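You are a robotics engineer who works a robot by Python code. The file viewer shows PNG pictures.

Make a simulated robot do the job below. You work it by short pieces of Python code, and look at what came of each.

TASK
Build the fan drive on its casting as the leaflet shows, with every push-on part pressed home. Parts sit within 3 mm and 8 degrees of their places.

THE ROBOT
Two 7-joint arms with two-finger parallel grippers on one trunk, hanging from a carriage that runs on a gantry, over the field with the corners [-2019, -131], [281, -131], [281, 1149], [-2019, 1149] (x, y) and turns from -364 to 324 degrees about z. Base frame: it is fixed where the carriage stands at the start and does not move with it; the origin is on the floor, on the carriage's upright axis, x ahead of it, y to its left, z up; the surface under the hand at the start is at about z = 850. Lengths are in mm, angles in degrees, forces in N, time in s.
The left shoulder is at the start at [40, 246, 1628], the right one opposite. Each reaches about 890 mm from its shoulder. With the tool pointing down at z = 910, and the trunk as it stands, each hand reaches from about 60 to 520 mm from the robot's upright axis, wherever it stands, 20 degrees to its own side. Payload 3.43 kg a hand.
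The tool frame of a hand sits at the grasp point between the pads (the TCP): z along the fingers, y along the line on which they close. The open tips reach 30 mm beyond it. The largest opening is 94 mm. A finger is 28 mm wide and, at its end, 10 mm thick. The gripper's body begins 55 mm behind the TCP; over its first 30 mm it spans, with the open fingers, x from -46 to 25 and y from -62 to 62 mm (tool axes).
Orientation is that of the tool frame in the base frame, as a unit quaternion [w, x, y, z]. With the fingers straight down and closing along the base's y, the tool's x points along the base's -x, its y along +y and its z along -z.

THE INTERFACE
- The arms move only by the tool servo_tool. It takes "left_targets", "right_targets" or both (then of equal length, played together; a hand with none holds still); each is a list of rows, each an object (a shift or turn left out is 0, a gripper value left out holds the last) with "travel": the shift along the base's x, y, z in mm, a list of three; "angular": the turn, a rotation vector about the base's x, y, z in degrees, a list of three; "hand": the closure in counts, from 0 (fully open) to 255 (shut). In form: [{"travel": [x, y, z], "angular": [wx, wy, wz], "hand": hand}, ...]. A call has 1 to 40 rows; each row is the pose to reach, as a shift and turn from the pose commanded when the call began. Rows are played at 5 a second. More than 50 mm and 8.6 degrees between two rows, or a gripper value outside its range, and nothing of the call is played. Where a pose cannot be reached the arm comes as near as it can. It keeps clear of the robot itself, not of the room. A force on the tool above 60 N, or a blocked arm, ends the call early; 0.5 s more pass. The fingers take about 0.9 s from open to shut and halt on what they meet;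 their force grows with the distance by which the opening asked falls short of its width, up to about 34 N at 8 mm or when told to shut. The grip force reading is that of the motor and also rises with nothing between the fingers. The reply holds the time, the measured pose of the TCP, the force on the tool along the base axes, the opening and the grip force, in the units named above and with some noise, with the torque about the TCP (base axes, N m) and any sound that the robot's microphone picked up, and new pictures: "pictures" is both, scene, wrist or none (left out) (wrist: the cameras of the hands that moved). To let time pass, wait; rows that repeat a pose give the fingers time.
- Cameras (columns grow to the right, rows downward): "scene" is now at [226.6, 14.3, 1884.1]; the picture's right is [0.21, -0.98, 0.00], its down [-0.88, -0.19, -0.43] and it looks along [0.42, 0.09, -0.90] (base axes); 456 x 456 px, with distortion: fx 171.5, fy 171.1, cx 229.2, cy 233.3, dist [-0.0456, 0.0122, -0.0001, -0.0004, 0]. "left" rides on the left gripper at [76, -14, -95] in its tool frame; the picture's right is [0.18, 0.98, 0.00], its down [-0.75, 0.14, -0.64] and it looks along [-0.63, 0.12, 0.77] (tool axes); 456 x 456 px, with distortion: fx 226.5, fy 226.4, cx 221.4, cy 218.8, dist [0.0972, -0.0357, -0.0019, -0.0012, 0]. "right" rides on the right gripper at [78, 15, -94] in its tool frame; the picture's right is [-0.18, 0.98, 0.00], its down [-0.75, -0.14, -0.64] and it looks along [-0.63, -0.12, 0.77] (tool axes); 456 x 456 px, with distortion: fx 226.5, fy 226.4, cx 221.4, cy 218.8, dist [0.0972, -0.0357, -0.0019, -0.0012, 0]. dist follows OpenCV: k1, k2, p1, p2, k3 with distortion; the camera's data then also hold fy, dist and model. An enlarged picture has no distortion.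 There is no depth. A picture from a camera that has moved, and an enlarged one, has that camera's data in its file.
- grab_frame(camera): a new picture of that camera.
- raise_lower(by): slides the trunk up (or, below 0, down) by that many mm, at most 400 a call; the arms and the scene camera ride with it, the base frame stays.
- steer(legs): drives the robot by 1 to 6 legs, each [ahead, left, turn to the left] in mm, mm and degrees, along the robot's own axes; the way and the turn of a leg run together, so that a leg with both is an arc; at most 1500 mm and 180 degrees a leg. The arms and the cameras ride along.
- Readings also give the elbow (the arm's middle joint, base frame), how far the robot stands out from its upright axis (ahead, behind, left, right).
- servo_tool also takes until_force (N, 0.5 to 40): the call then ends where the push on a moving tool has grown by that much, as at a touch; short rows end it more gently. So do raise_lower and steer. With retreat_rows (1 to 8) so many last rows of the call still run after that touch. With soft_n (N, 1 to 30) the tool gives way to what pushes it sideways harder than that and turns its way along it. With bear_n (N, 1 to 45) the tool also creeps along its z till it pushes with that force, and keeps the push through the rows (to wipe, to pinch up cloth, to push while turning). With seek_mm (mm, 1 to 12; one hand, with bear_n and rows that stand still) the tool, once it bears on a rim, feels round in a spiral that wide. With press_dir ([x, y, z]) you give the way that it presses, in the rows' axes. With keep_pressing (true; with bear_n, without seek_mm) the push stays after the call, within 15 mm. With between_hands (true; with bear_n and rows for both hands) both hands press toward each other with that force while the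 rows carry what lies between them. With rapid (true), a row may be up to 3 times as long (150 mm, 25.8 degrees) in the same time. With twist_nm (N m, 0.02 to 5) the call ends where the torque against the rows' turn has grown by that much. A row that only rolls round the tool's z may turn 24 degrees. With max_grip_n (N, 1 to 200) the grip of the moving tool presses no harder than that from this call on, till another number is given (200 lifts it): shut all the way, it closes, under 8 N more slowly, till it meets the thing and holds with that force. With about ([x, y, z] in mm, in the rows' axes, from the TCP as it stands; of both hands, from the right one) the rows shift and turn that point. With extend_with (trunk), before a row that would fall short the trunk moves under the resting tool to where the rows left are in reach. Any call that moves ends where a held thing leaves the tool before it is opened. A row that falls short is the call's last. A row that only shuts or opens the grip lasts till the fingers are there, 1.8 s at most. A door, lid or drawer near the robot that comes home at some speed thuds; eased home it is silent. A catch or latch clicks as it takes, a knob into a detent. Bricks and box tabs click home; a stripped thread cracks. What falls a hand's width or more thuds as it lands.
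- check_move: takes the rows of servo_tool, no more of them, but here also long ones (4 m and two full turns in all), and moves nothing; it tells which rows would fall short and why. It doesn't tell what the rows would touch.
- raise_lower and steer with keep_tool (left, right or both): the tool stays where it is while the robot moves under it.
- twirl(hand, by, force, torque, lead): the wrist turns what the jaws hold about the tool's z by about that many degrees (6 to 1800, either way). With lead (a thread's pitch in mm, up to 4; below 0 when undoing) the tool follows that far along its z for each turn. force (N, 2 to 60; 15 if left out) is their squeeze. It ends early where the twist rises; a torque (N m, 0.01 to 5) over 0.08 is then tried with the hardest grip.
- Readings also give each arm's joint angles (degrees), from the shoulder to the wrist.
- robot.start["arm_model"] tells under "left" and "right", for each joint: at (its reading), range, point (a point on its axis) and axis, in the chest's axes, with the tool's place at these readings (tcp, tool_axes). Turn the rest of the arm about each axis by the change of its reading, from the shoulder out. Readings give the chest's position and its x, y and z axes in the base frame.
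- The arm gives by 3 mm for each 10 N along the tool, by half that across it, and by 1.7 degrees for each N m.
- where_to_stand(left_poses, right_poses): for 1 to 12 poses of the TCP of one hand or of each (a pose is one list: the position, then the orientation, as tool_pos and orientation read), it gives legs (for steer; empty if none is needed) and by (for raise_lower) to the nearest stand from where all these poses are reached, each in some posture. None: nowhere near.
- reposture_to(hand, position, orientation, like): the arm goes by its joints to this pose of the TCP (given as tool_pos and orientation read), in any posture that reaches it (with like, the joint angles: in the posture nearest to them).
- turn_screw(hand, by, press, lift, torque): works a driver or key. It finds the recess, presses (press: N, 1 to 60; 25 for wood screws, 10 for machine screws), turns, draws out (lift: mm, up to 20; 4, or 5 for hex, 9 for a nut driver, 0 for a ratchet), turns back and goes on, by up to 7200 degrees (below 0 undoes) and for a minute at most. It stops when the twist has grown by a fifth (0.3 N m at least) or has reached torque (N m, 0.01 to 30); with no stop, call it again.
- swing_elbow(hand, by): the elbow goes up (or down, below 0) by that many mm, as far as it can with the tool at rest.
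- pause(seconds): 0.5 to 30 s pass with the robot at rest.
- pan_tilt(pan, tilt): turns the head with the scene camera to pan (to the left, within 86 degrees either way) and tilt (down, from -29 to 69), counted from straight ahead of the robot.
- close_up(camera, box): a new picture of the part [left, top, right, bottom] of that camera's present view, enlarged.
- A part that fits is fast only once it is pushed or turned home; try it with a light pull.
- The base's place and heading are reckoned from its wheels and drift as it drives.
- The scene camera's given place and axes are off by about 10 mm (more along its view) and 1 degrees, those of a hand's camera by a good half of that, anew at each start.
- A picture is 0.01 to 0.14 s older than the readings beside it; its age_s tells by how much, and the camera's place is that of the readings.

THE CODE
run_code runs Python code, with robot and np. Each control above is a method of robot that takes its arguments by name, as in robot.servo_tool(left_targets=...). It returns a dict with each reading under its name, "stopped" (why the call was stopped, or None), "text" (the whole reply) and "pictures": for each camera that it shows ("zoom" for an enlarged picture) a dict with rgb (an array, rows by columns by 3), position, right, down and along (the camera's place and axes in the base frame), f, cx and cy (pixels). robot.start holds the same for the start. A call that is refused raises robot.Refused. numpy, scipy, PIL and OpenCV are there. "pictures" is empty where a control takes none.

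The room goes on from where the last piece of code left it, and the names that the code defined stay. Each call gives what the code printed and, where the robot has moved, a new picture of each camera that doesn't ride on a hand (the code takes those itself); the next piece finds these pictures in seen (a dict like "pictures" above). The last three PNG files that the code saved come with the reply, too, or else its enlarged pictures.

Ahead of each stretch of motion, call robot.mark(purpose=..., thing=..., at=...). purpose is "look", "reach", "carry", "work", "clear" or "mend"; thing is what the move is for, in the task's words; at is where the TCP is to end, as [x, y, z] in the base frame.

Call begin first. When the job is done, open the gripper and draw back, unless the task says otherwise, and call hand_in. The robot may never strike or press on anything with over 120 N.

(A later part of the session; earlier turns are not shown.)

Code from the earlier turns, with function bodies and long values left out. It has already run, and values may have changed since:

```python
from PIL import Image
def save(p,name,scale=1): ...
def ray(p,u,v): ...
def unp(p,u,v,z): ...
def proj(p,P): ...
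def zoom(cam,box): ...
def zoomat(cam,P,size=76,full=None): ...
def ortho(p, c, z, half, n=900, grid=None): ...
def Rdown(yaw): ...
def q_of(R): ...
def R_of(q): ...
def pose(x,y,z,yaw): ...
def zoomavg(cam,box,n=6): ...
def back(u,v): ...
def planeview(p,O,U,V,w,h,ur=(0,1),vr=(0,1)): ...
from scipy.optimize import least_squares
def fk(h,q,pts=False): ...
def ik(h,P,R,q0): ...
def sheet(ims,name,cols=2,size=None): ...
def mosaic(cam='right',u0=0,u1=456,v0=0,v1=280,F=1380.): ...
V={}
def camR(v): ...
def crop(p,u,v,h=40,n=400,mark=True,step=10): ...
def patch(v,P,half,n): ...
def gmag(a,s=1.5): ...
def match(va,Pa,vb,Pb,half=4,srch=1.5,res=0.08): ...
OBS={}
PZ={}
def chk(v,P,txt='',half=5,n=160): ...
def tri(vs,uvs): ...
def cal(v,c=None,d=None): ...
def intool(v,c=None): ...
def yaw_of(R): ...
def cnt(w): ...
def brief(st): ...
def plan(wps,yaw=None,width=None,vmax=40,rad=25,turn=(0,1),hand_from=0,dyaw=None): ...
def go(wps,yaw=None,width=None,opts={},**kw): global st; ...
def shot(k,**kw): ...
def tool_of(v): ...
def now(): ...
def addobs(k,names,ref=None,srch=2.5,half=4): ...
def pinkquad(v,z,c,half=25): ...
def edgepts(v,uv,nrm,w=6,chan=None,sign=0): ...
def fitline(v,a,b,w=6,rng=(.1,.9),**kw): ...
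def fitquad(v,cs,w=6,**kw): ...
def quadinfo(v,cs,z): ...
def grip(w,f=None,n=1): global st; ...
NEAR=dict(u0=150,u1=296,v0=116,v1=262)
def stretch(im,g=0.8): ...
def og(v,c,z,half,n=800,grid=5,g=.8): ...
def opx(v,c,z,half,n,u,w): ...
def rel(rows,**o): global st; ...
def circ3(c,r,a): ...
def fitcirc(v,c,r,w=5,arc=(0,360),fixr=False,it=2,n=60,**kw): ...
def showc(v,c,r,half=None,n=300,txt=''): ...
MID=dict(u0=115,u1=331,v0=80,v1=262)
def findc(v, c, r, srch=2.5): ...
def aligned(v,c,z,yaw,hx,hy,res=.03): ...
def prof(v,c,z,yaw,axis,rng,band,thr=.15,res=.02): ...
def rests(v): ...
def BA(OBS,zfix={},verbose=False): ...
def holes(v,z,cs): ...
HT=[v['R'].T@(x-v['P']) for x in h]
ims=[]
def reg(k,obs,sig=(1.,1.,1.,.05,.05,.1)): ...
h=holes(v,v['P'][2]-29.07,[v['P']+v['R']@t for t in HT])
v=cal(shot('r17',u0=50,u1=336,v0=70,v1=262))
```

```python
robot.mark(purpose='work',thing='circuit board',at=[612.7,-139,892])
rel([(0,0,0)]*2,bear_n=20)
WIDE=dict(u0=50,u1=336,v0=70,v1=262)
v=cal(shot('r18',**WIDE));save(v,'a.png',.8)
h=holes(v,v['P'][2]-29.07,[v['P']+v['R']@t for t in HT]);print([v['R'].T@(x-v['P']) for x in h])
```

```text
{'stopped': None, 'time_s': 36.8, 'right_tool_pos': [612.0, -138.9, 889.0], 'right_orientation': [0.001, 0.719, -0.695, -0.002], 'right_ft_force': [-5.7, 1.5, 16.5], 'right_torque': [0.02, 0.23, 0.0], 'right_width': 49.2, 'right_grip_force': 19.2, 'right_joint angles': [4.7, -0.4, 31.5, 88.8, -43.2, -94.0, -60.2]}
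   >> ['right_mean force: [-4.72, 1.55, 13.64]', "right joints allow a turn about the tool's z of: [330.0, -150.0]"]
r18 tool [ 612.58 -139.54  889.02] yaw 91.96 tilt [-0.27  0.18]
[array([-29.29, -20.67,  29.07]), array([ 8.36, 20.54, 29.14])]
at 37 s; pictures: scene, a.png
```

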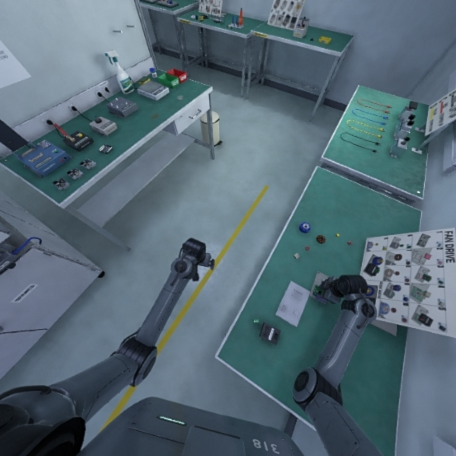

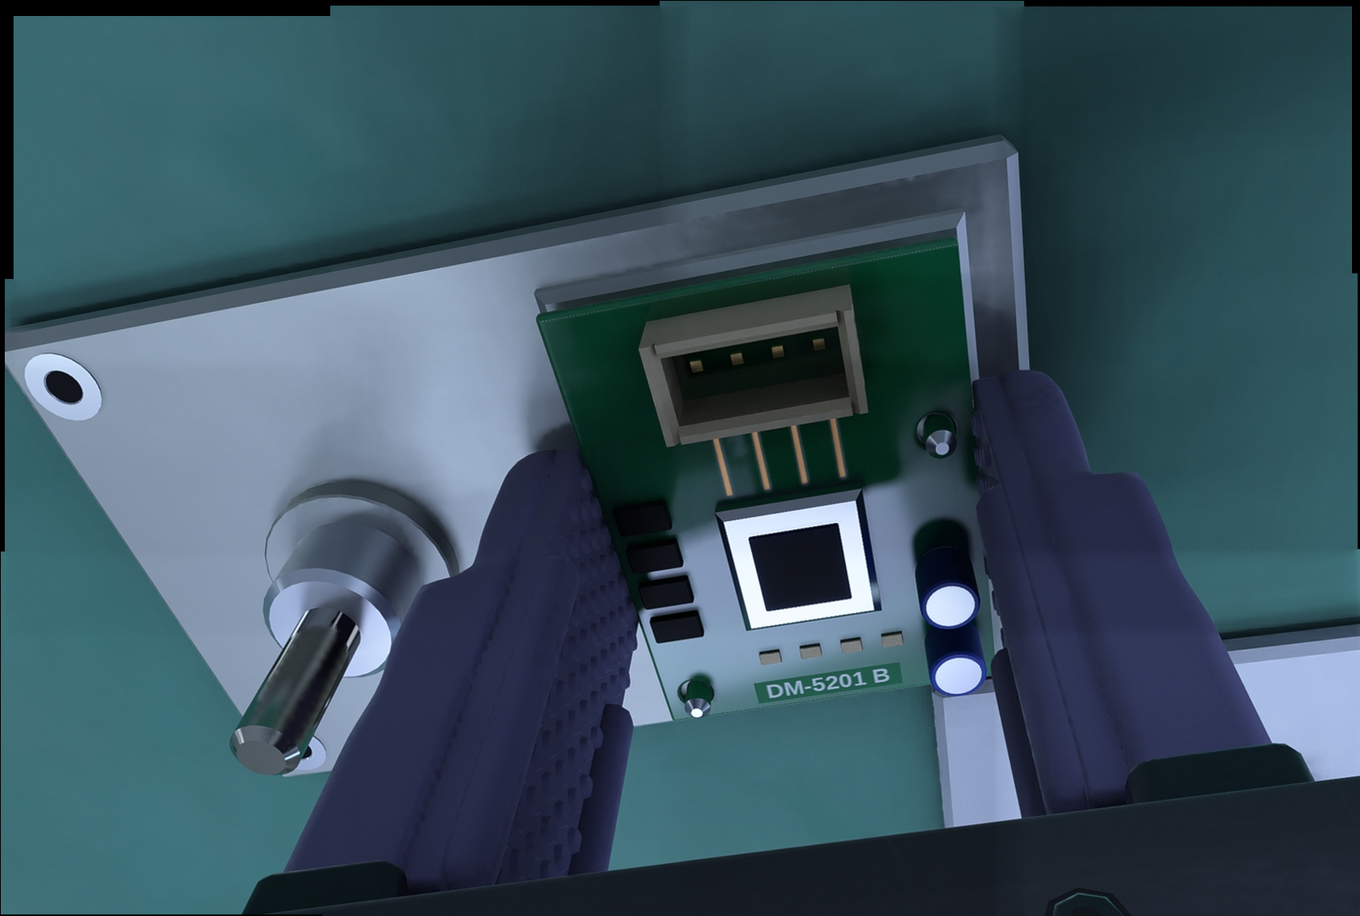

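```python
st=robot.pause(seconds=0.5);brief(st)
sheet([og(cal(V[k]),[725,20],858.5,22,500,2) for k in ['r1','r2','r3','r10']],'a.png',2)
```

```text
{'stopped': None, 'time_s': 37.3, 'right_tool_pos': [612.1, -138.9, 888.8], 'right_orientation': [0.001, 0.719, -0.695, -0.002], 'right_ft_force': [-6.8, 1.3, 16.5], 'right_torque': [0.03, 0.25, 0.02], 'right_width': 49.3, 'right_grip_force': 19.4, 'right_joint angles': [4.7, -0.4, 31.5, 88.9, -43.2, -94.0, -60.2]}
   >> ['right_mean force: [-5.69, 1.37, 16.45]']
at 37 s; pictures: scene, a.png
```

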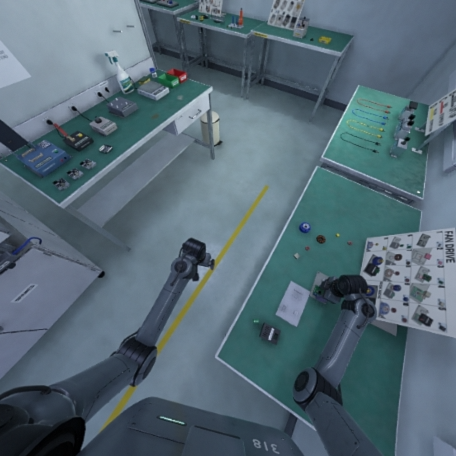

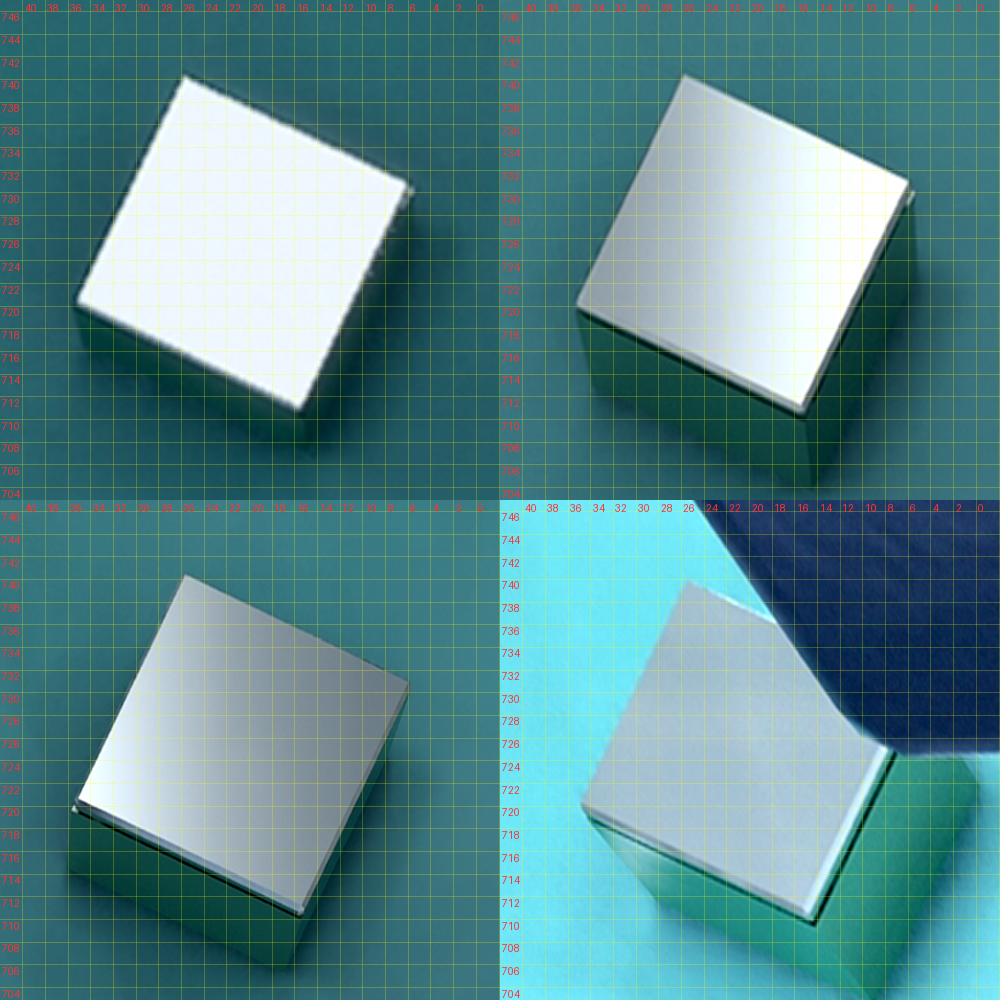

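```python
robot.mark(purpose='clear',thing='circuit board',at=[612.5,-139,940])
rel([(0,0,4.5),(0,0,4.5,None,58)])
v=cal(shot('r19',**WIDE));save(v,'b.png',.7)
robot.mark(purpose='reach',thing='shield can',at=[725.5,20.8,884])
go([[612.3,-139,944],[725.5,20.8,936],[725.5,20.8,897]],64.6,40,turn=(.2,.85),hand_from=.25,rad=20)
v=cal(shot('r20',**MID));og(v,[725,20],858.5,22,800,2).save('a.png')
```

```text
{'stopped': None, 'time_s': 38.1, 'right_tool_pos': [612.0, -139.4, 887.5], 'right_orientation': [-0.002, 0.72, -0.694, 0.0], 'right_ft_force': [-1.0, 0.4, -0.1], 'right_torque': [-0.04, -0.04, 0.04], 'right_width': 58.1, 'right_grip_force': 0.1, 'right_joint angles': [4.2, -0.1, 31.1, 88.9, -43.1, -93.2, -60.0]}
   >> ["right joints allow a turn about the tool's z of: [330.0, -150.0]"]
r19 tool [ 612.79 -139.46  887.33] yaw 92.10 tilt [0.08 0.14]
{'stopped': None, 'time_s': 40.3, 'right_tool_pos': [726.7, 20.9, 896.3], 'right_orientation': [0.0, -0.534, 0.846, -0.002], 'right_ft_force': [0.0, 0.9, 0.0], 'right_torque': [-0.02, 0.0, 0.03], 'right_width': 40.0, 'right_grip_force': 0.0, 'right_joint angles': [26.4, 3.8, 4.3, 60.1, -21.1, -86.3, -28.9]}
   >> ["right joints allow a turn about the tool's z of: [360.0, -270.0]"]
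r20 tool [725.93  19.84 896.  ] yaw 64.51 tilt [ 0.18 -0.18]
at 40 s; pictures: scene, b.png, a.png
```

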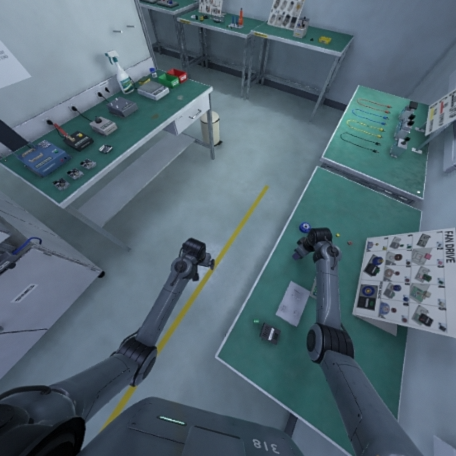

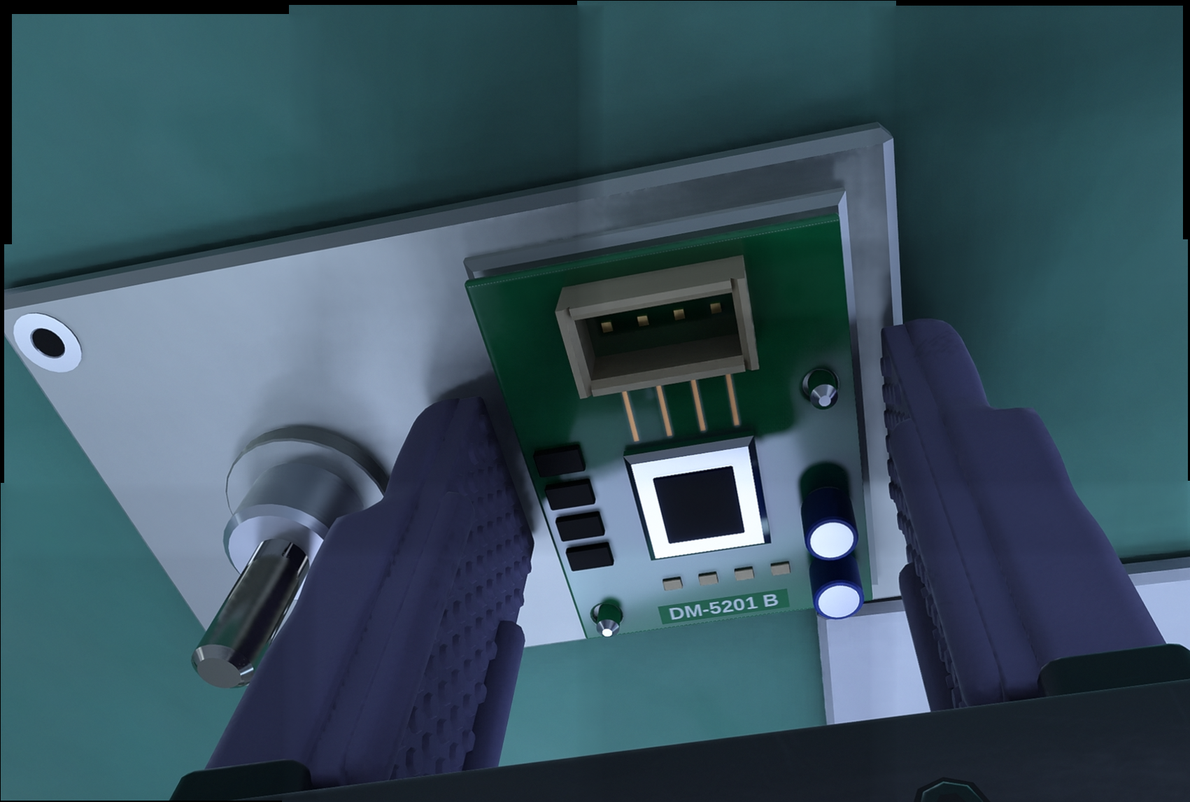

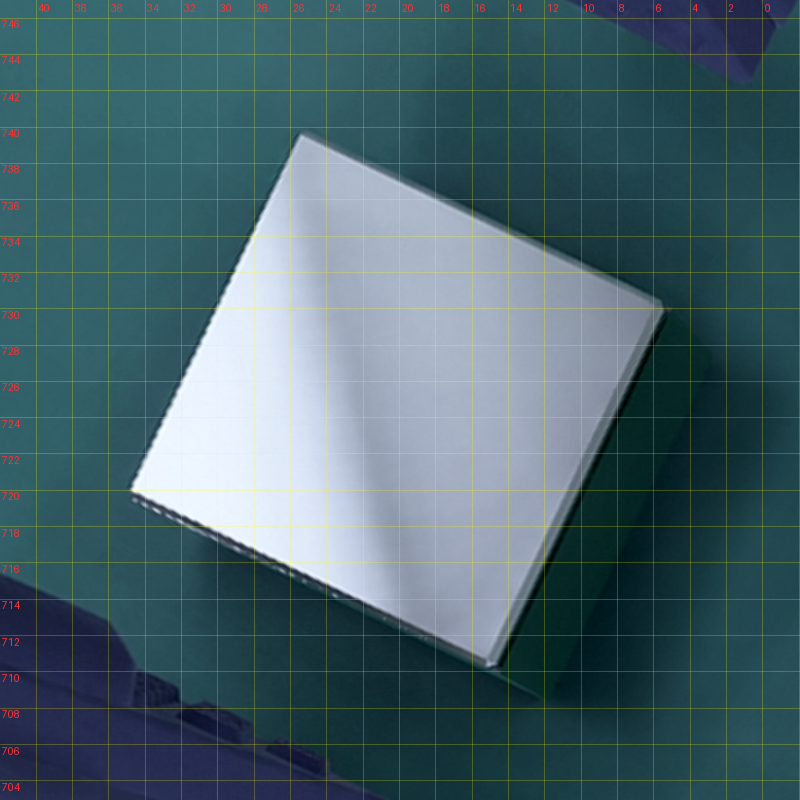

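```python
rel([(-.9,.5,-6,None,32),(-.9,.5,-12.2,None,32),(-.9,.5,-12.2,None,0)],max_grip_n=30)
v=cal(shot('r21',**NEAR));save(v,'a.png')
def castobs(k,names=('holeR','holeL','shaft'),srch=2.5):
    V[k].pop('d',None);v=cal(V[k]);RR={'holeR':2.1,'holeL':2.1,'shaft':2.7,'cap1':3.2,'cap2':3.2};o={};global cims;cims=[]
    for n in names:
        c,r,e=fitcirc(v,findc(v,PZ[n],RR[n],srch),RR[n],w=2);o[n]=proj(v,c)[0];print(' ',n,(c-PZ[n])[:2],'r %.2f e %.3f'%(r,e));cims.append(showc(v,c,r,n=200,txt=n))
    return o
for k in ['r17','r19']: reg(k,castobs(k,['holeR','shaft']))
sheet([og(cal(V['r19']),[612,-139],863.3,36,800,2),Image.fromarray(aligned(cal(V['r15']),[775,-206],851.5,13.15+180,36,36,.09)[0])],'b.png')
```

```text
{'stopped': None, 'time_s': 41.9, 'right_tool_pos': [724.4, 21.7, 885.5], 'right_orientation': [0.001, -0.534, 0.846, -0.001], 'right_ft_force': [-0.3, -0.6, 0.8], 'right_torque': [0.0, 0.0, -0.02], 'right_width': 21.4, 'right_grip_force': 29.8, 'right_joint angles': [26.7, 4.2, 3.3, 57.8, -20.5, -84.1, -28.9]}
   >> ["right joints allow a turn about the tool's z of: [360.0, -270.0]"]
r21 tool [725.16  20.96 885.2 ] yaw 64.52 tilt [ 0.22 -0.03]
  holeR [0.35 0.22] r 2.29 e 0.017
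  shaft [0.14 0.33] r 2.72 e 0.006
reg r17 [ 0.05 -0.04 -0.33  0.01  0.02 -0.03] res [0.88 0.74] tool [ 613.23 -139.1   891.61] yaw 91.93
  holeR [-0.22 -0.07] r 2.21 e 0.043
  shaft [-0.36 -0.07] r 2.72 e 0.024
reg r19 [ 0.34  0.12 -0.03  0.01  0.01 -0.02] res [0.55 0.52] tool [ 613.13 -139.34  887.3 ] yaw 92.08
at 42 s; pictures: scene, a.png, b.png
```

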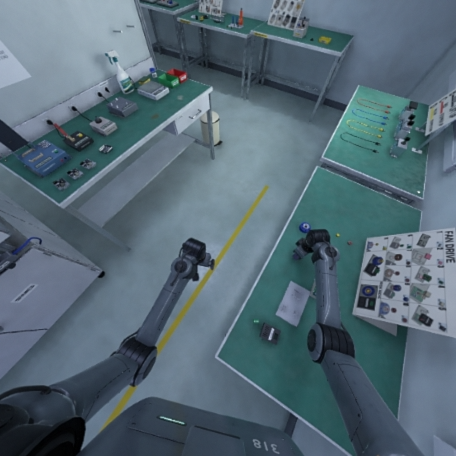

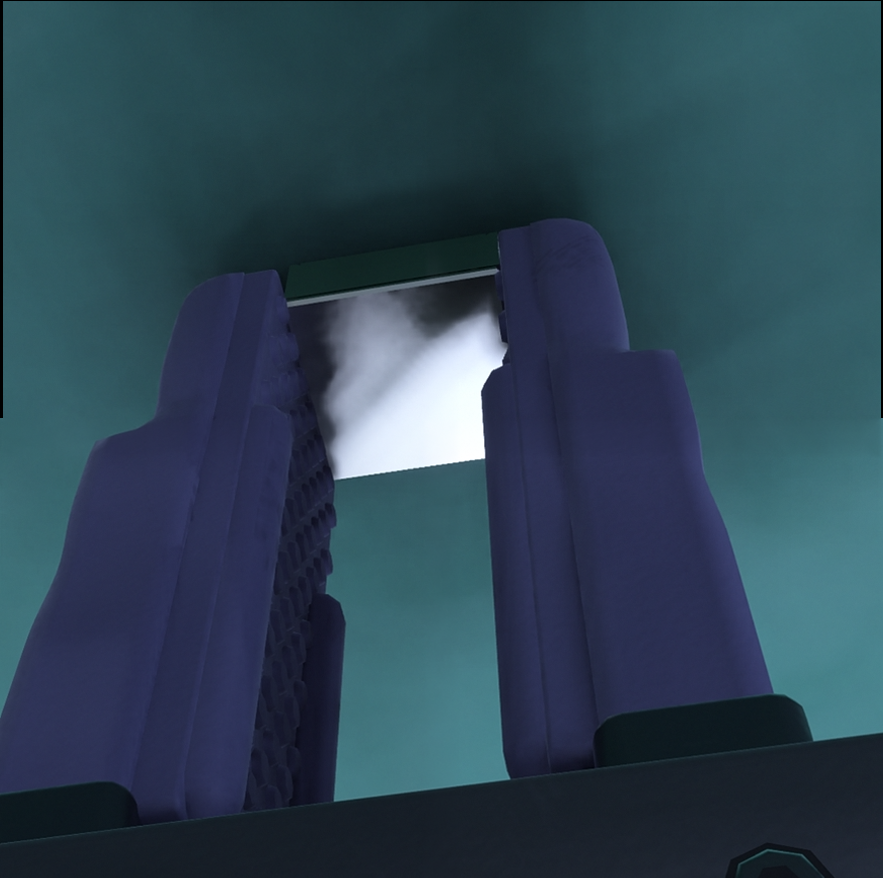

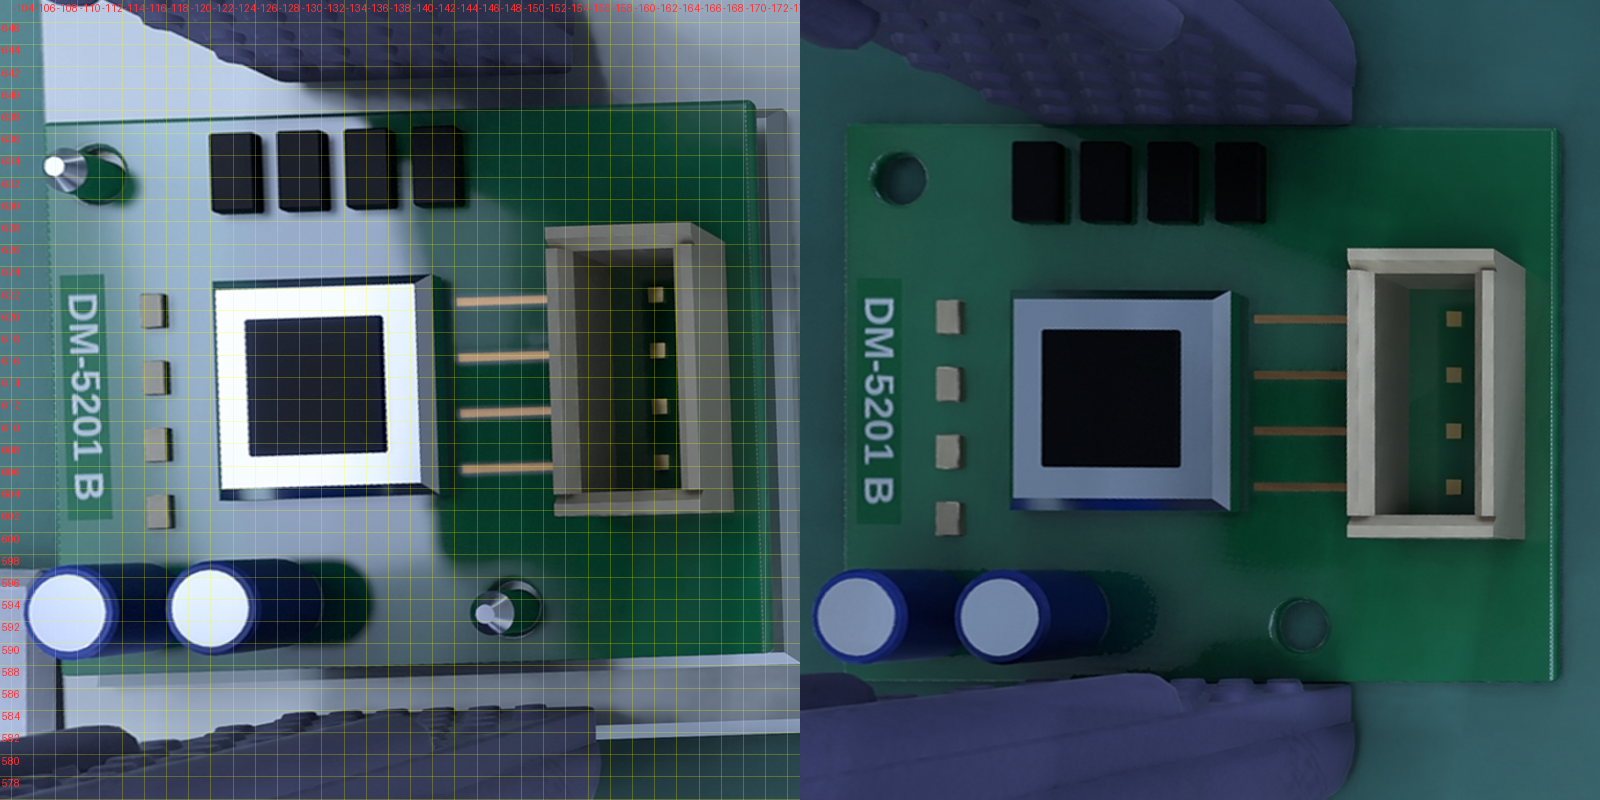

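```python
def tview(k):
    # view in a frame fixed to the tool: x ahead of the camera, y = tool y, z up, origin TCP
    t=intool(V[k]);M=np.diag([-1.,1,-1]);return dict(t,**{a:M@t[a] for a in ['position','right','down','along']})
print(prof(tview('r21'),[0,0],-26.7,0,'x',(-18,16),(-4,4),.05))
robot.mark(purpose='carry',thing='shield can',at=[612.8,-133.8,898.5])
go([[725.2,21,930],[612.8,-75,930],[612.8,-133.8,930],[612.8,-133.8,909]],2.0,turn=(.05,.8),rad=30)
v=cal(shot('r22'));save(v,'a.png',.5);og(v,[606,-139],863.3,40,1000,2).save('b.png')
print(prof(tview('r22'),[0,0],-26.7,0,'x',(-18,16),(-4,4),.05))
```

```text
[(-15.08, 15), (-11.6, -41), (-11.18, 140), (-10.94, -18), (-10.58, -58), (11.24, -246), (11.52, 21)]
{'stopped': None, 'time_s': 45.0, 'right_tool_pos': [612.3, -134.1, 908.9], 'right_orientation': [0.001, -0.017, 1.0, 0.001], 'right_ft_force': [-0.4, 0.0, 0.7], 'right_torque': [0.03, 0.05, -0.01], 'right_width': 21.4, 'right_grip_force': 29.9, 'right_joint angles': [0.7, 0.2, 20.6, 95.9, -0.3, -96.6, -2.2]}
   >> ["right joints allow a turn about the tool's z of: [230.0, -230.0]"]
r22 tool [ 612.41 -134.24  910.  ] yaw 1.97 tilt [0.13 0.1 ]
[(-16.64, -14), (-16.4, 154), (-16.16, -12), (-15.32, 17), (-15.08, -139), (-14.82, 11), (-11.6, -41), (-11.18, 115), (-10.96, -13), (-10.82, 9), (-10.6, -90), (-10.38, 9), (10.94, 21), (11.22, -147), (11.54, 8), (11.96, 60), (12.5, -36), (12.76, 136), (13.08, -11)]
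at 45 s; pictures: scene, a.png, b.png
```

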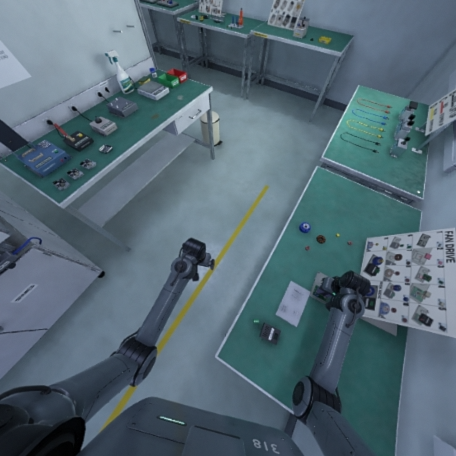

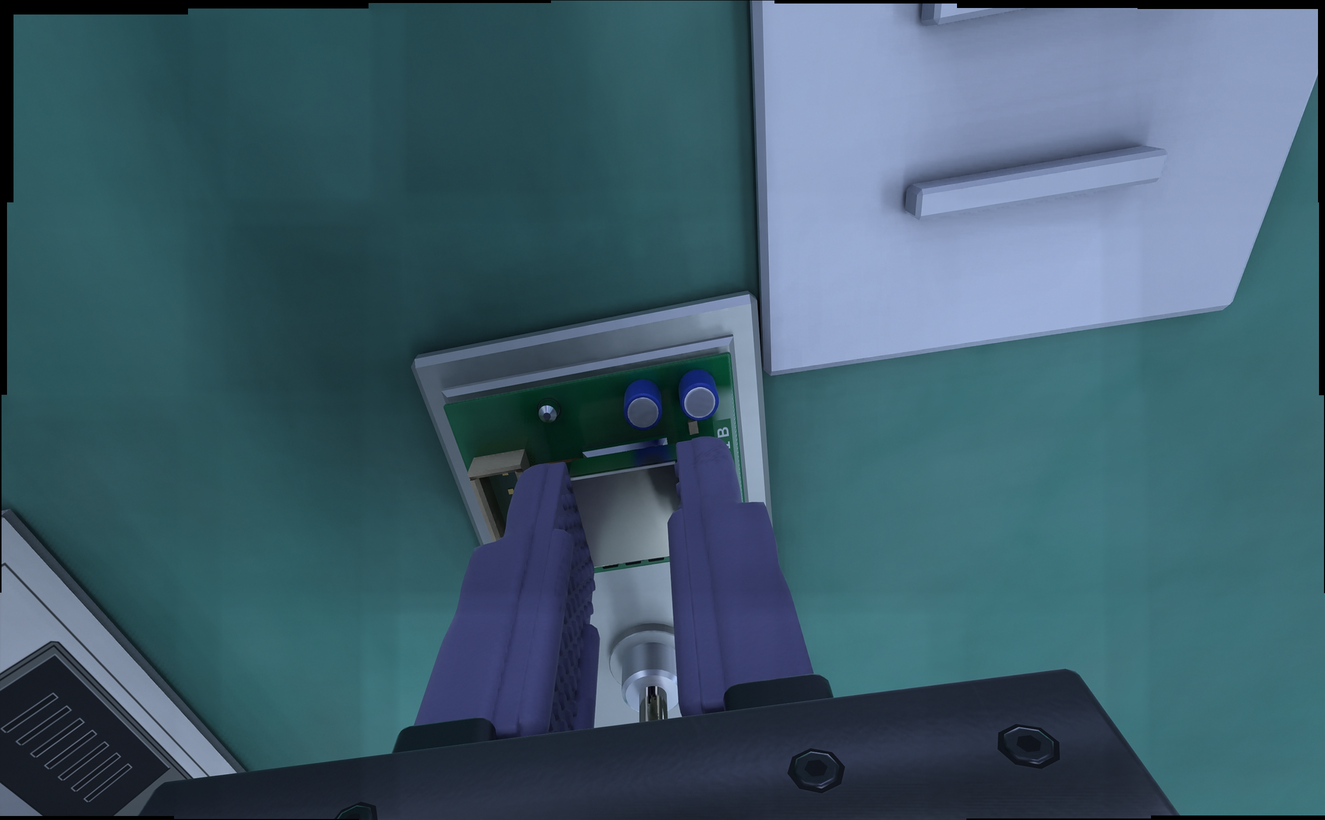

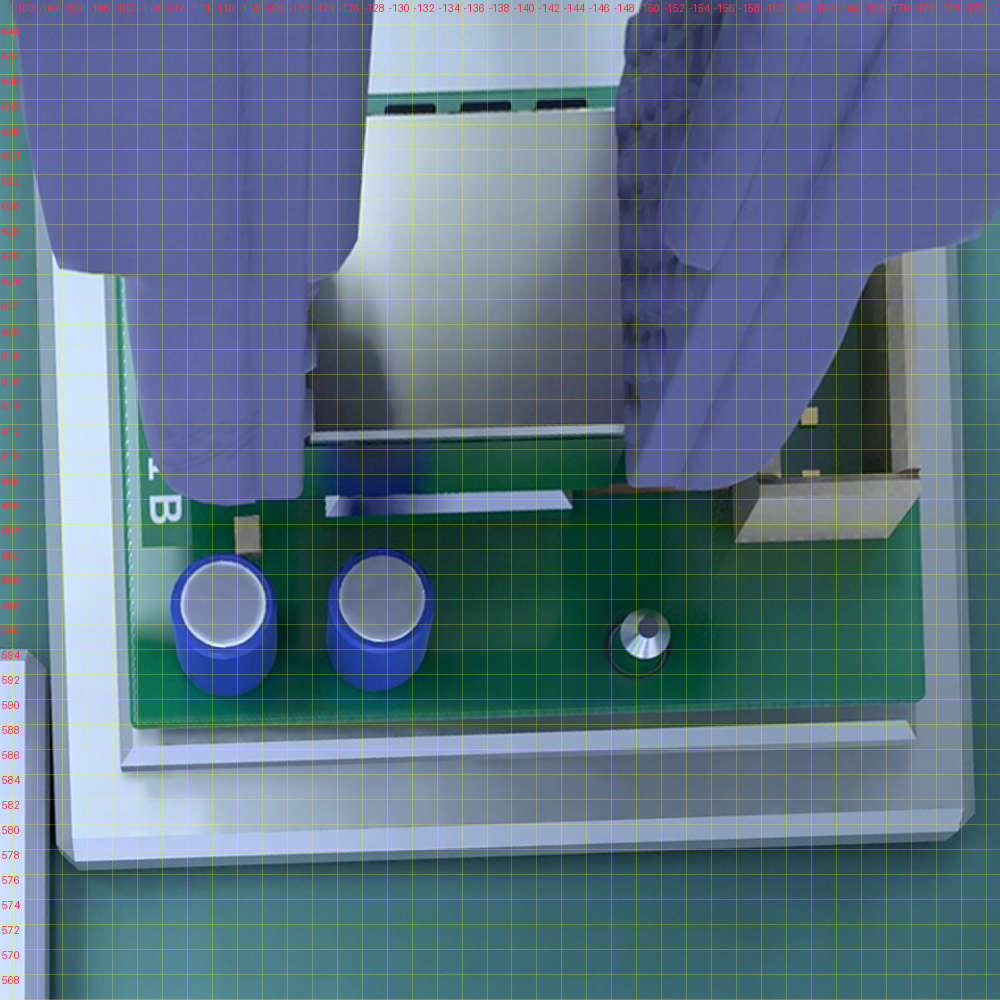

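```python
t=tview('r22');zb=863.3-910
print('board y',prof(t,[0,0],zb,0,'y',(-45,35),(-23.2,-22.6),.12))
print('board x',prof(t,[0,0],zb,0,'x',(-28,-2),(-8,-3),.1))
print('board xfar',prof(t,[0,0],zb,0,'x',(23,30),(-8,3),.1))
print('frame y',prof(t,[0,0],zb+3.2,0,'y',(-14,14),(-8.7,-8.4),.12))
t15=tview('r15')
print('r15 x',prof(t15,[0,0],-29.07,0,'x',(-36,36),(-1.5,1.5),.05))
print('r15 y',prof(t15,[0,0],-29.07,0,'y',(-28,28),(-31,-30.4),.1))
print('r15 y frame',prof(t15,[0,0],-29.07,0,'y',(-14,14),(4,8),.1))
Image.fromarray(aligned(t,[-12,-6],zb,0,16,36,.05)[0]).save('a.png')
```

```text
board y [(-41.86, 60), (-40.96, 34), (-38.2, -85), (25.04, 41), (25.32, -52), (25.58, 111), (26.48, 98), (30.54, -125), (31.84, -183), (32.04, 67), (32.36, 80), (34.0, 129)]
board x [(-27.38, 21), (-26.94, 96), (-25.6, 16), (-25.38, -152), (-24.1, 37), (-23.9, -22), (-23.5, -33), (-7.82, -15), (-7.54, 145), (-6.3, 17), (-6.02, -136), (-2.06, -25)]
board xfar [(24.02, 17), (24.34, -124), (25.2, 49), (25.8, -33), (26.12, 119)]
frame y [(-9.66, 116), (7.64, 23), (9.1, 28), (9.22, 31), (9.46, -165)]
r15 x [(-33.08, -21), (-32.7, -16), (-32.5, 26), (-32.06, 97), (-31.88, -150), (-31.7, 13), (-29.58, 76), (-26.76, 91), (-25.92, 19), (-25.72, -142), (-25.5, 14), (-25.28, 17), (-25.06, -136), (-19.14, 16), (-16.06, 162), (-15.84, -20), (-14.6, -28), (-13.76, 31), (-13.54, -269), (-13.32, 20), (-3.06, 136), (-2.82, -13), (-1.44, -27), (1.14, 20), (1.4, -152), (1.68, 14), (13.62, -16), (13.96, 162), (14.26, -21), (16.5, -127), (16.82, 45), (21.36, 43), (23.44, -38), (26.58, -17), (27.36, 92), (27.72, -48), (28.3, 30), (29.42, 69), (29.84, -116), (31.5, 20), (31.74, -21)]
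r15 y [(-25.52, -3), (-25.18, -6), (-24.8, -11), (-24.6, 33), (-24.4, -36), (-11.32, 5), (12.48, -6), (12.72, -4), (14.52, 4), (25.12, -27), (25.28, 35), (25.6, 12), (26.04, 5)]
r15 y frame [(-10.06, -61), (-9.22, 183), (-9.0, -26), (-6.5, -213), (5.64, -22), (5.9, 195), (8.46, 22), (8.72, -165), (9.78, 37)]
at 45 s; pictures: a.png
```

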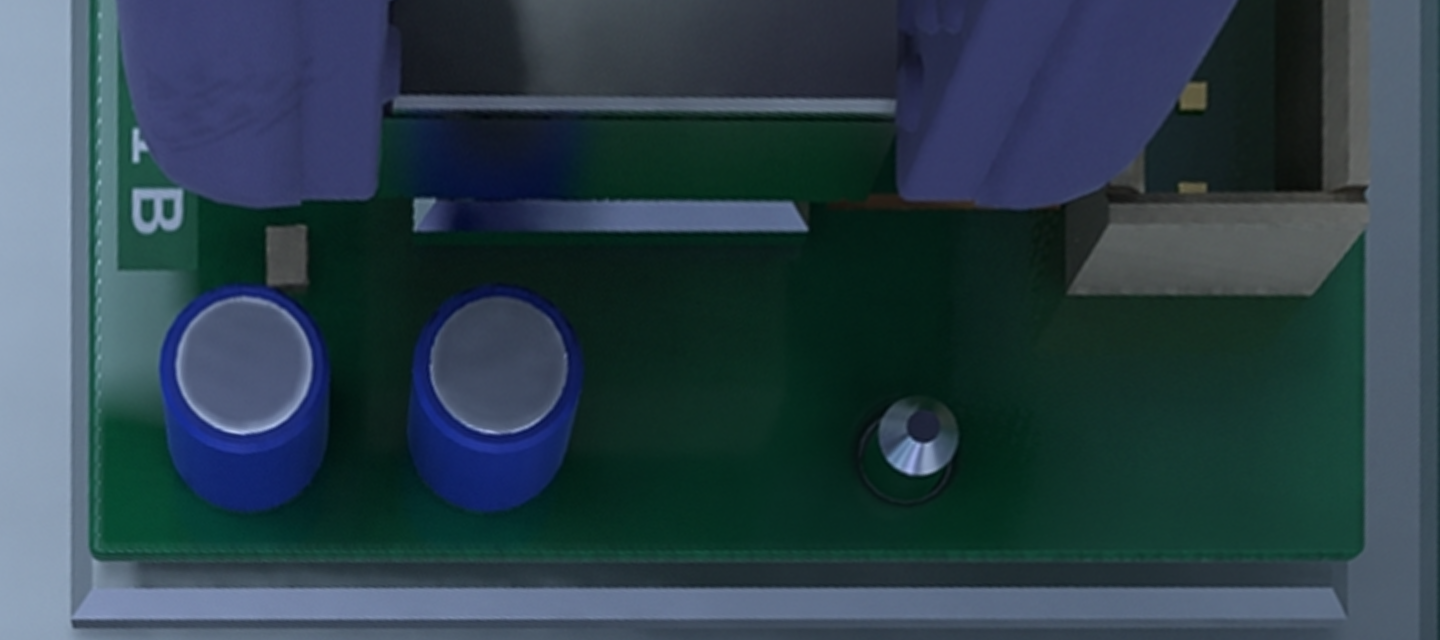

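```python
rel([(.8,-.15,-h) for h in [2,5,7.5,9.5,11,12,13,14,15,16]],until_force=5)
v=cal(shot('r23',**MID));save(v,'a.png',.8)
t=tview('r23');zb=863.3-v['P'][2]
print('board y',prof(t,[0,0],zb,0,'y',(-45,35),(-24,-23.4),.12))
print('board x',prof(t,[0,0],zb,0,'x',(-28,-2),(-8,-3),.05))
print('shield',prof(t,[0,0],-26.7,0,'x',(-18,16),(-4,4),.15))
```

```text
{'stopped': "stopped in row 8 (right hand): the force on the tool changed by as much as was asked; the commanded pose now lies on the row's line, as far along as the tool got", 'time_s': 47.1, 'right_tool_pos': [612.3, -133.1, 899.8], 'right_orientation': [0.001, -0.017, 1.0, 0.0], 'right_ft_force': [0.0, 0.8, 0.0], 'right_torque': [-0.06, 0.0, -0.05], 'right_width': 21.4, 'right_grip_force': 30.4, 'right_joint angles': [0.8, 0.3, 20.5, 93.9, -0.2, -94.8, -2.1]}
   >> ["right joints allow a turn about the tool's z of: [240.0, -230.0]", 'heard: snap', "stopped in row 8 (right hand): the force on the tool changed by as much as was asked; the commanded pose now lies on the row's line, as far along as the tool got"]
r23 tool [ 612.56 -133.54  899.76] yaw 1.93 tilt [ 0.17 -0.03]
board y [(-41.86, 60), (-41.0, 39), (-38.18, -85), (25.58, 43), (25.92, -51), (26.2, 116), (26.8, 106), (30.9, -124), (32.18, -184), (32.38, 79), (32.74, 55), (34.38, 140)]
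board x [(-27.7, 90), (-27.5, -10), (-26.3, 17), (-26.1, -159), (-25.88, 9), (-25.14, 37), (-24.94, -18), (-24.66, 9), (-24.48, -26), (-6.92, -29), (-6.48, 130), (-6.24, -12), (-6.08, 16), (-5.84, -98), (-5.58, 10)]
shield [(-11.58, -31), (-11.16, 137), (-10.58, -84), (11.28, -151)]
at 47 s; pictures: scene, a.png
```

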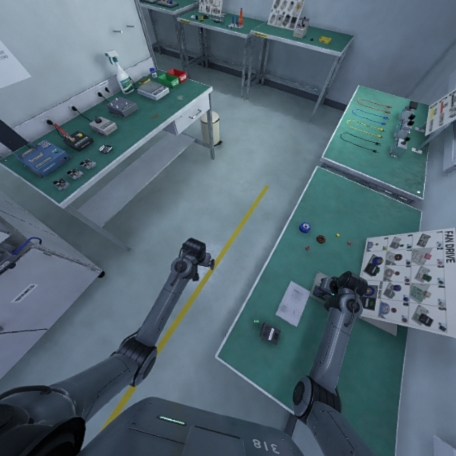

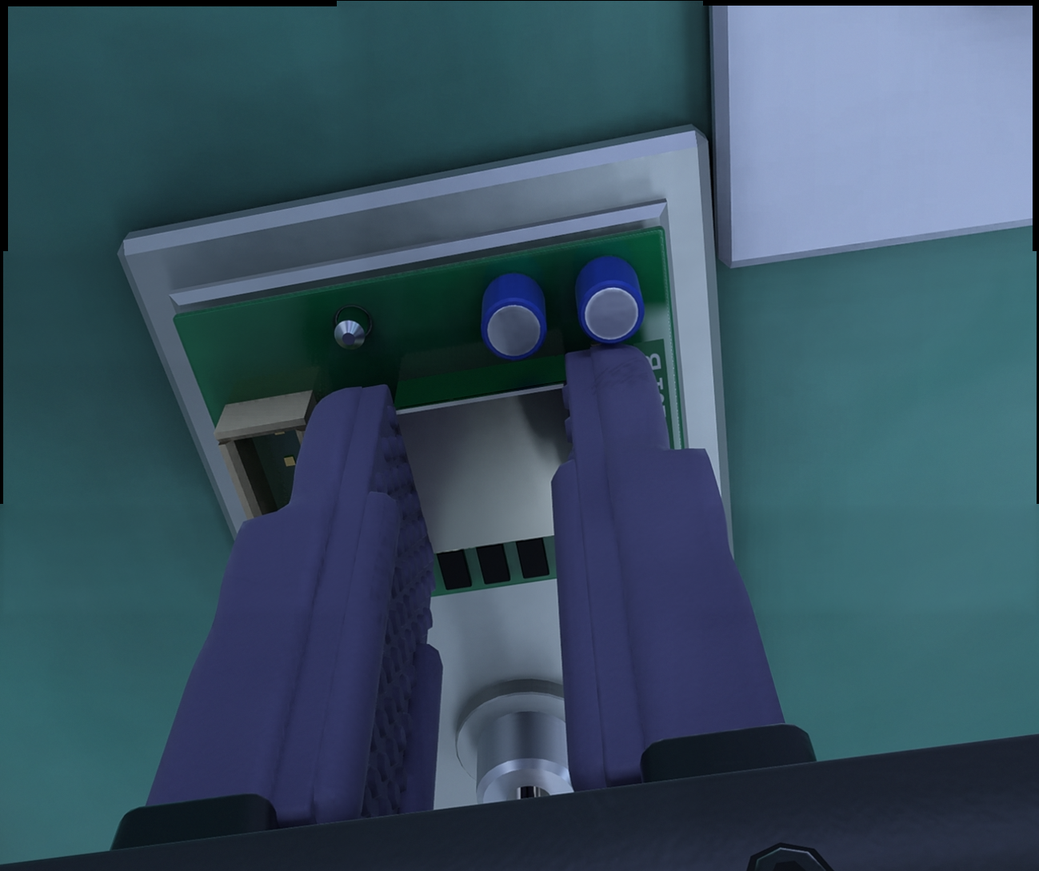

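```python
robot.mark(purpose='work',thing='shield can',at=[612.8,-133.8,898.5])
rel([(0,0,-2.5),(0,0,-4.5)])
rel([(0,0,4),(0,0,6),(0,0,7.2)])
v=cal(shot('r24',**MID));sheet([V['r23'],V['r24']],'a.png',2,800)
t=tview('r24')
print('board y',prof(t,[0,0],zb,0,'y',(-45,35),(-24,-23.4),.12))
print('board x',prof(t,[0,0],zb,0,'x',(-30,-2),(-8,-3),.05))
print('shield',prof(t,[0,0],-26.7,0,'x',(-18,16),(-4,4),.15))
```

```text
{'stopped': None, 'time_s': 47.8, 'right_tool_pos': [612.8, -133.1, 899.6], 'right_orientation': [0.001, -0.017, 1.0, 0.0], 'right_ft_force': [-4.5, -0.1, 15.0], 'right_torque': [-0.02, 0.09, 0.02], 'right_width': 21.4, 'right_grip_force': 30.2, 'right_joint angles': [0.9, 0.4, 20.4, 93.7, -0.2, -94.7, -2.0]}
   >> ["right joints allow a turn about the tool's z of: [240.0, -230.0]"]
{'stopped': None, 'time_s': 48.6, 'right_tool_pos': [612.2, -134.0, 899.8], 'right_orientation': [0.001, -0.017, 1.0, 0.001], 'right_ft_force': [0.3, 0.2, 0.2], 'right_torque': [0.0, 0.0, 0.02], 'right_width': 21.4, 'right_grip_force': 30.3, 'right_joint angles': [0.9, 0.3, 20.6, 93.9, -0.3, -94.9, -2.3]}
   >> ["right joints allow a turn about the tool's z of: [230.0, -230.0]"]
r24 tool [ 613.1  -134.12  899.65] yaw 1.95 tilt [0.1  0.09]
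board y [(-41.52, 55), (-40.66, 39), (-38.16, -83), (25.6, 42), (25.9, -53), (26.2, 119), (26.86, 108), (30.96, -113), (32.22, -182), (32.42, 74), (32.78, 71), (34.42, 129)]
board x [(-28.58, 27), (-28.1, 97), (-27.92, -10), (-26.72, 17), (-26.52, -169), (-26.3, 9), (-25.12, 41), (-24.92, -19), (-24.66, 9), (-24.48, -27), (-10.66, 9), (-6.92, -34), (-6.48, 158), (-6.22, -16), (-6.08, 19), (-5.84, -118), (-5.58, 14)]
shield [(-11.58, -37), (-11.16, 164), (-10.58, -100), (11.28, -173)]
at 49 s; pictures: scene, a.png
```

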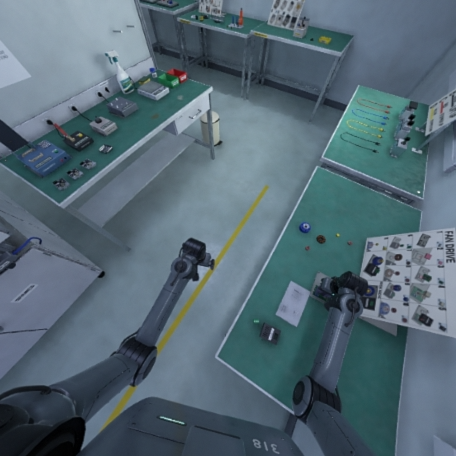

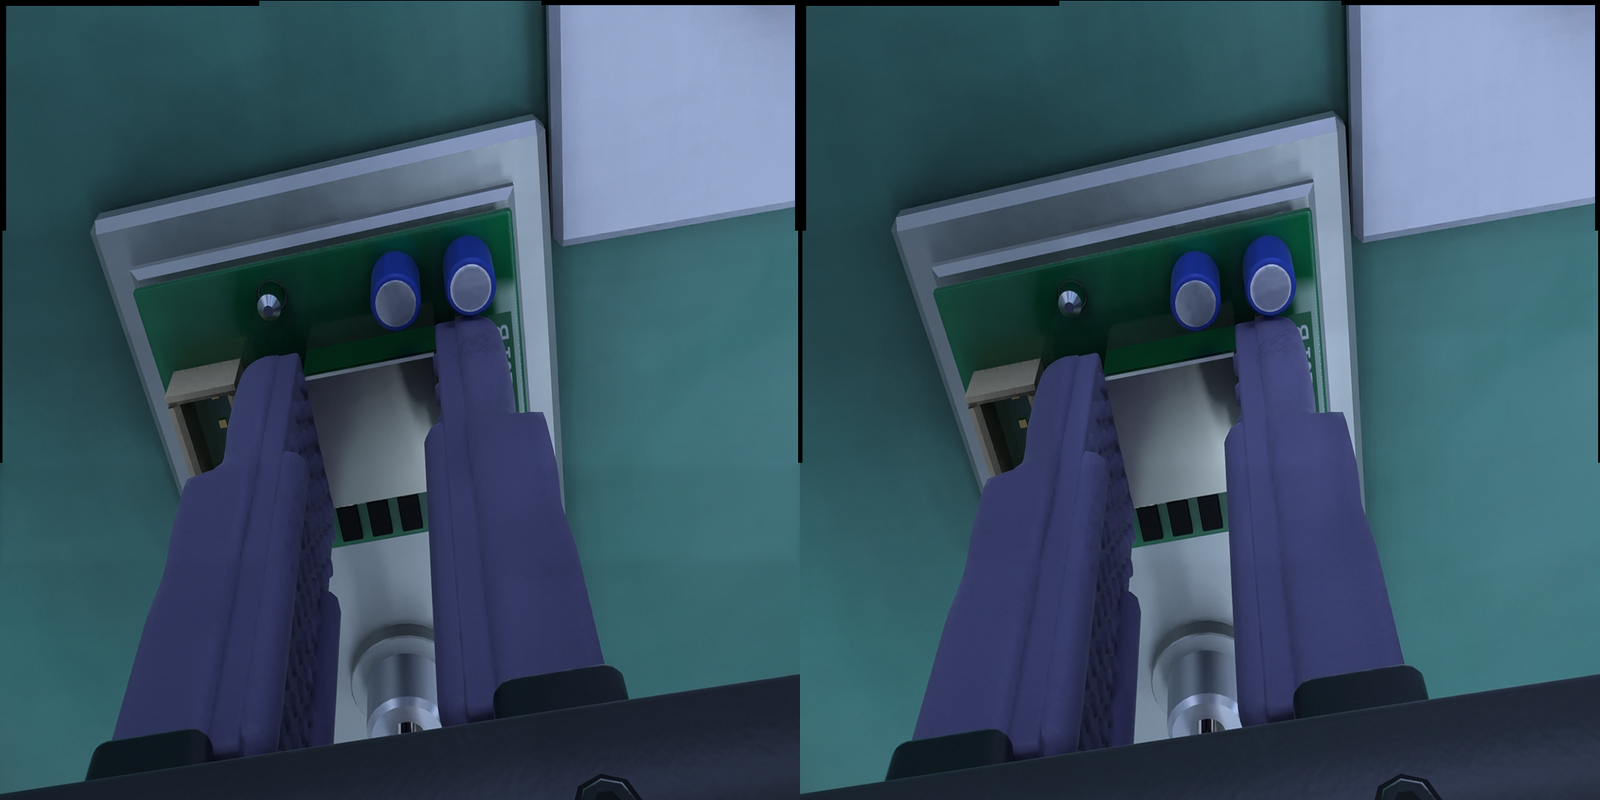

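```python
rel([(0,0,-3),(.6,0,-7),(1.,0,-9.8)])
rel([(-.5,0,4),(-1,0,7.3),(-1,0,7.3,None,25.5)])
v=cal(shot('r25',**MID));save(v,'a.png',.7)
t=tview('r25')
print('board y',prof(t,[0,0],zb,0,'y',(-45,35),(-23.6,-23),.12))
print('board x',prof(t,[0,0],zb,0,'x',(-30,-2),(-8,-3),.05))
print('shield',prof(t,[0,0],-26.7,0,'x',(-18,16),(-4,4),.15))
ms=mosaic('scene',230,380,220,360,F=1040.)
og(ms,[520,-40],856,240,1100,20).save('b.png')
```

```text
{'stopped': None, 'time_s': 49.4, 'right_tool_pos': [614.8, -134.6, 899.9], 'right_orientation': [0.001, -0.017, 1.0, 0.0], 'right_ft_force': [-5.6, 1.6, 20.2], 'right_torque': [-0.02, 0.15, -0.04], 'right_width': 21.4, 'right_grip_force': 30.8, 'right_joint angles': [1.3, 0.4, 20.5, 93.3, -0.2, -94.6, -2.2]}
   >> ["right joints allow a turn about the tool's z of: [240.0, -230.0]"]
{'stopped': None, 'time_s': 50.6, 'right_tool_pos': [613.1, -134.6, 898.3], 'right_orientation': [0.001, -0.017, 1.0, 0.0], 'right_ft_force': [-0.3, -0.9, 0.7], 'right_torque': [0.01, 0.01, -0.01], 'right_width': 25.5, 'right_grip_force': 0.6, 'right_joint angles': [0.8, 0.3, 20.4, 93.8, -0.2, -94.6, -2.1]}
   >> ["right joints allow a turn about the tool's z of: [240.0, -230.0]"]
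r25 tool [ 613.23 -134.97  897.98] yaw 1.96 tilt [ 0.18 -0.03]
board y [(-43.98, 66), (-43.14, 38), (-40.1, -87), (24.06, 41), (24.34, -55), (24.64, 112), (25.02, 81), (29.16, -111), (30.48, -186), (31.94, 62), (32.32, 66), (33.98, 141)]
board x [(-27.48, 32), (-26.98, 83), (-25.58, 19), (-25.38, -153), (-25.14, 10), (-24.76, 37), (-24.56, -17), (-24.28, 11), (-24.1, -25), (-10.22, 7), (-6.42, -30), (-5.98, 130), (-5.72, -14), (-5.58, 12), (-5.34, -89), (-5.08, 11)]
shield [(-11.12, -30), (-10.72, 142), (-10.12, -77), (11.86, -156)]
at 51 s; pictures: scene, a.png, b.png
```

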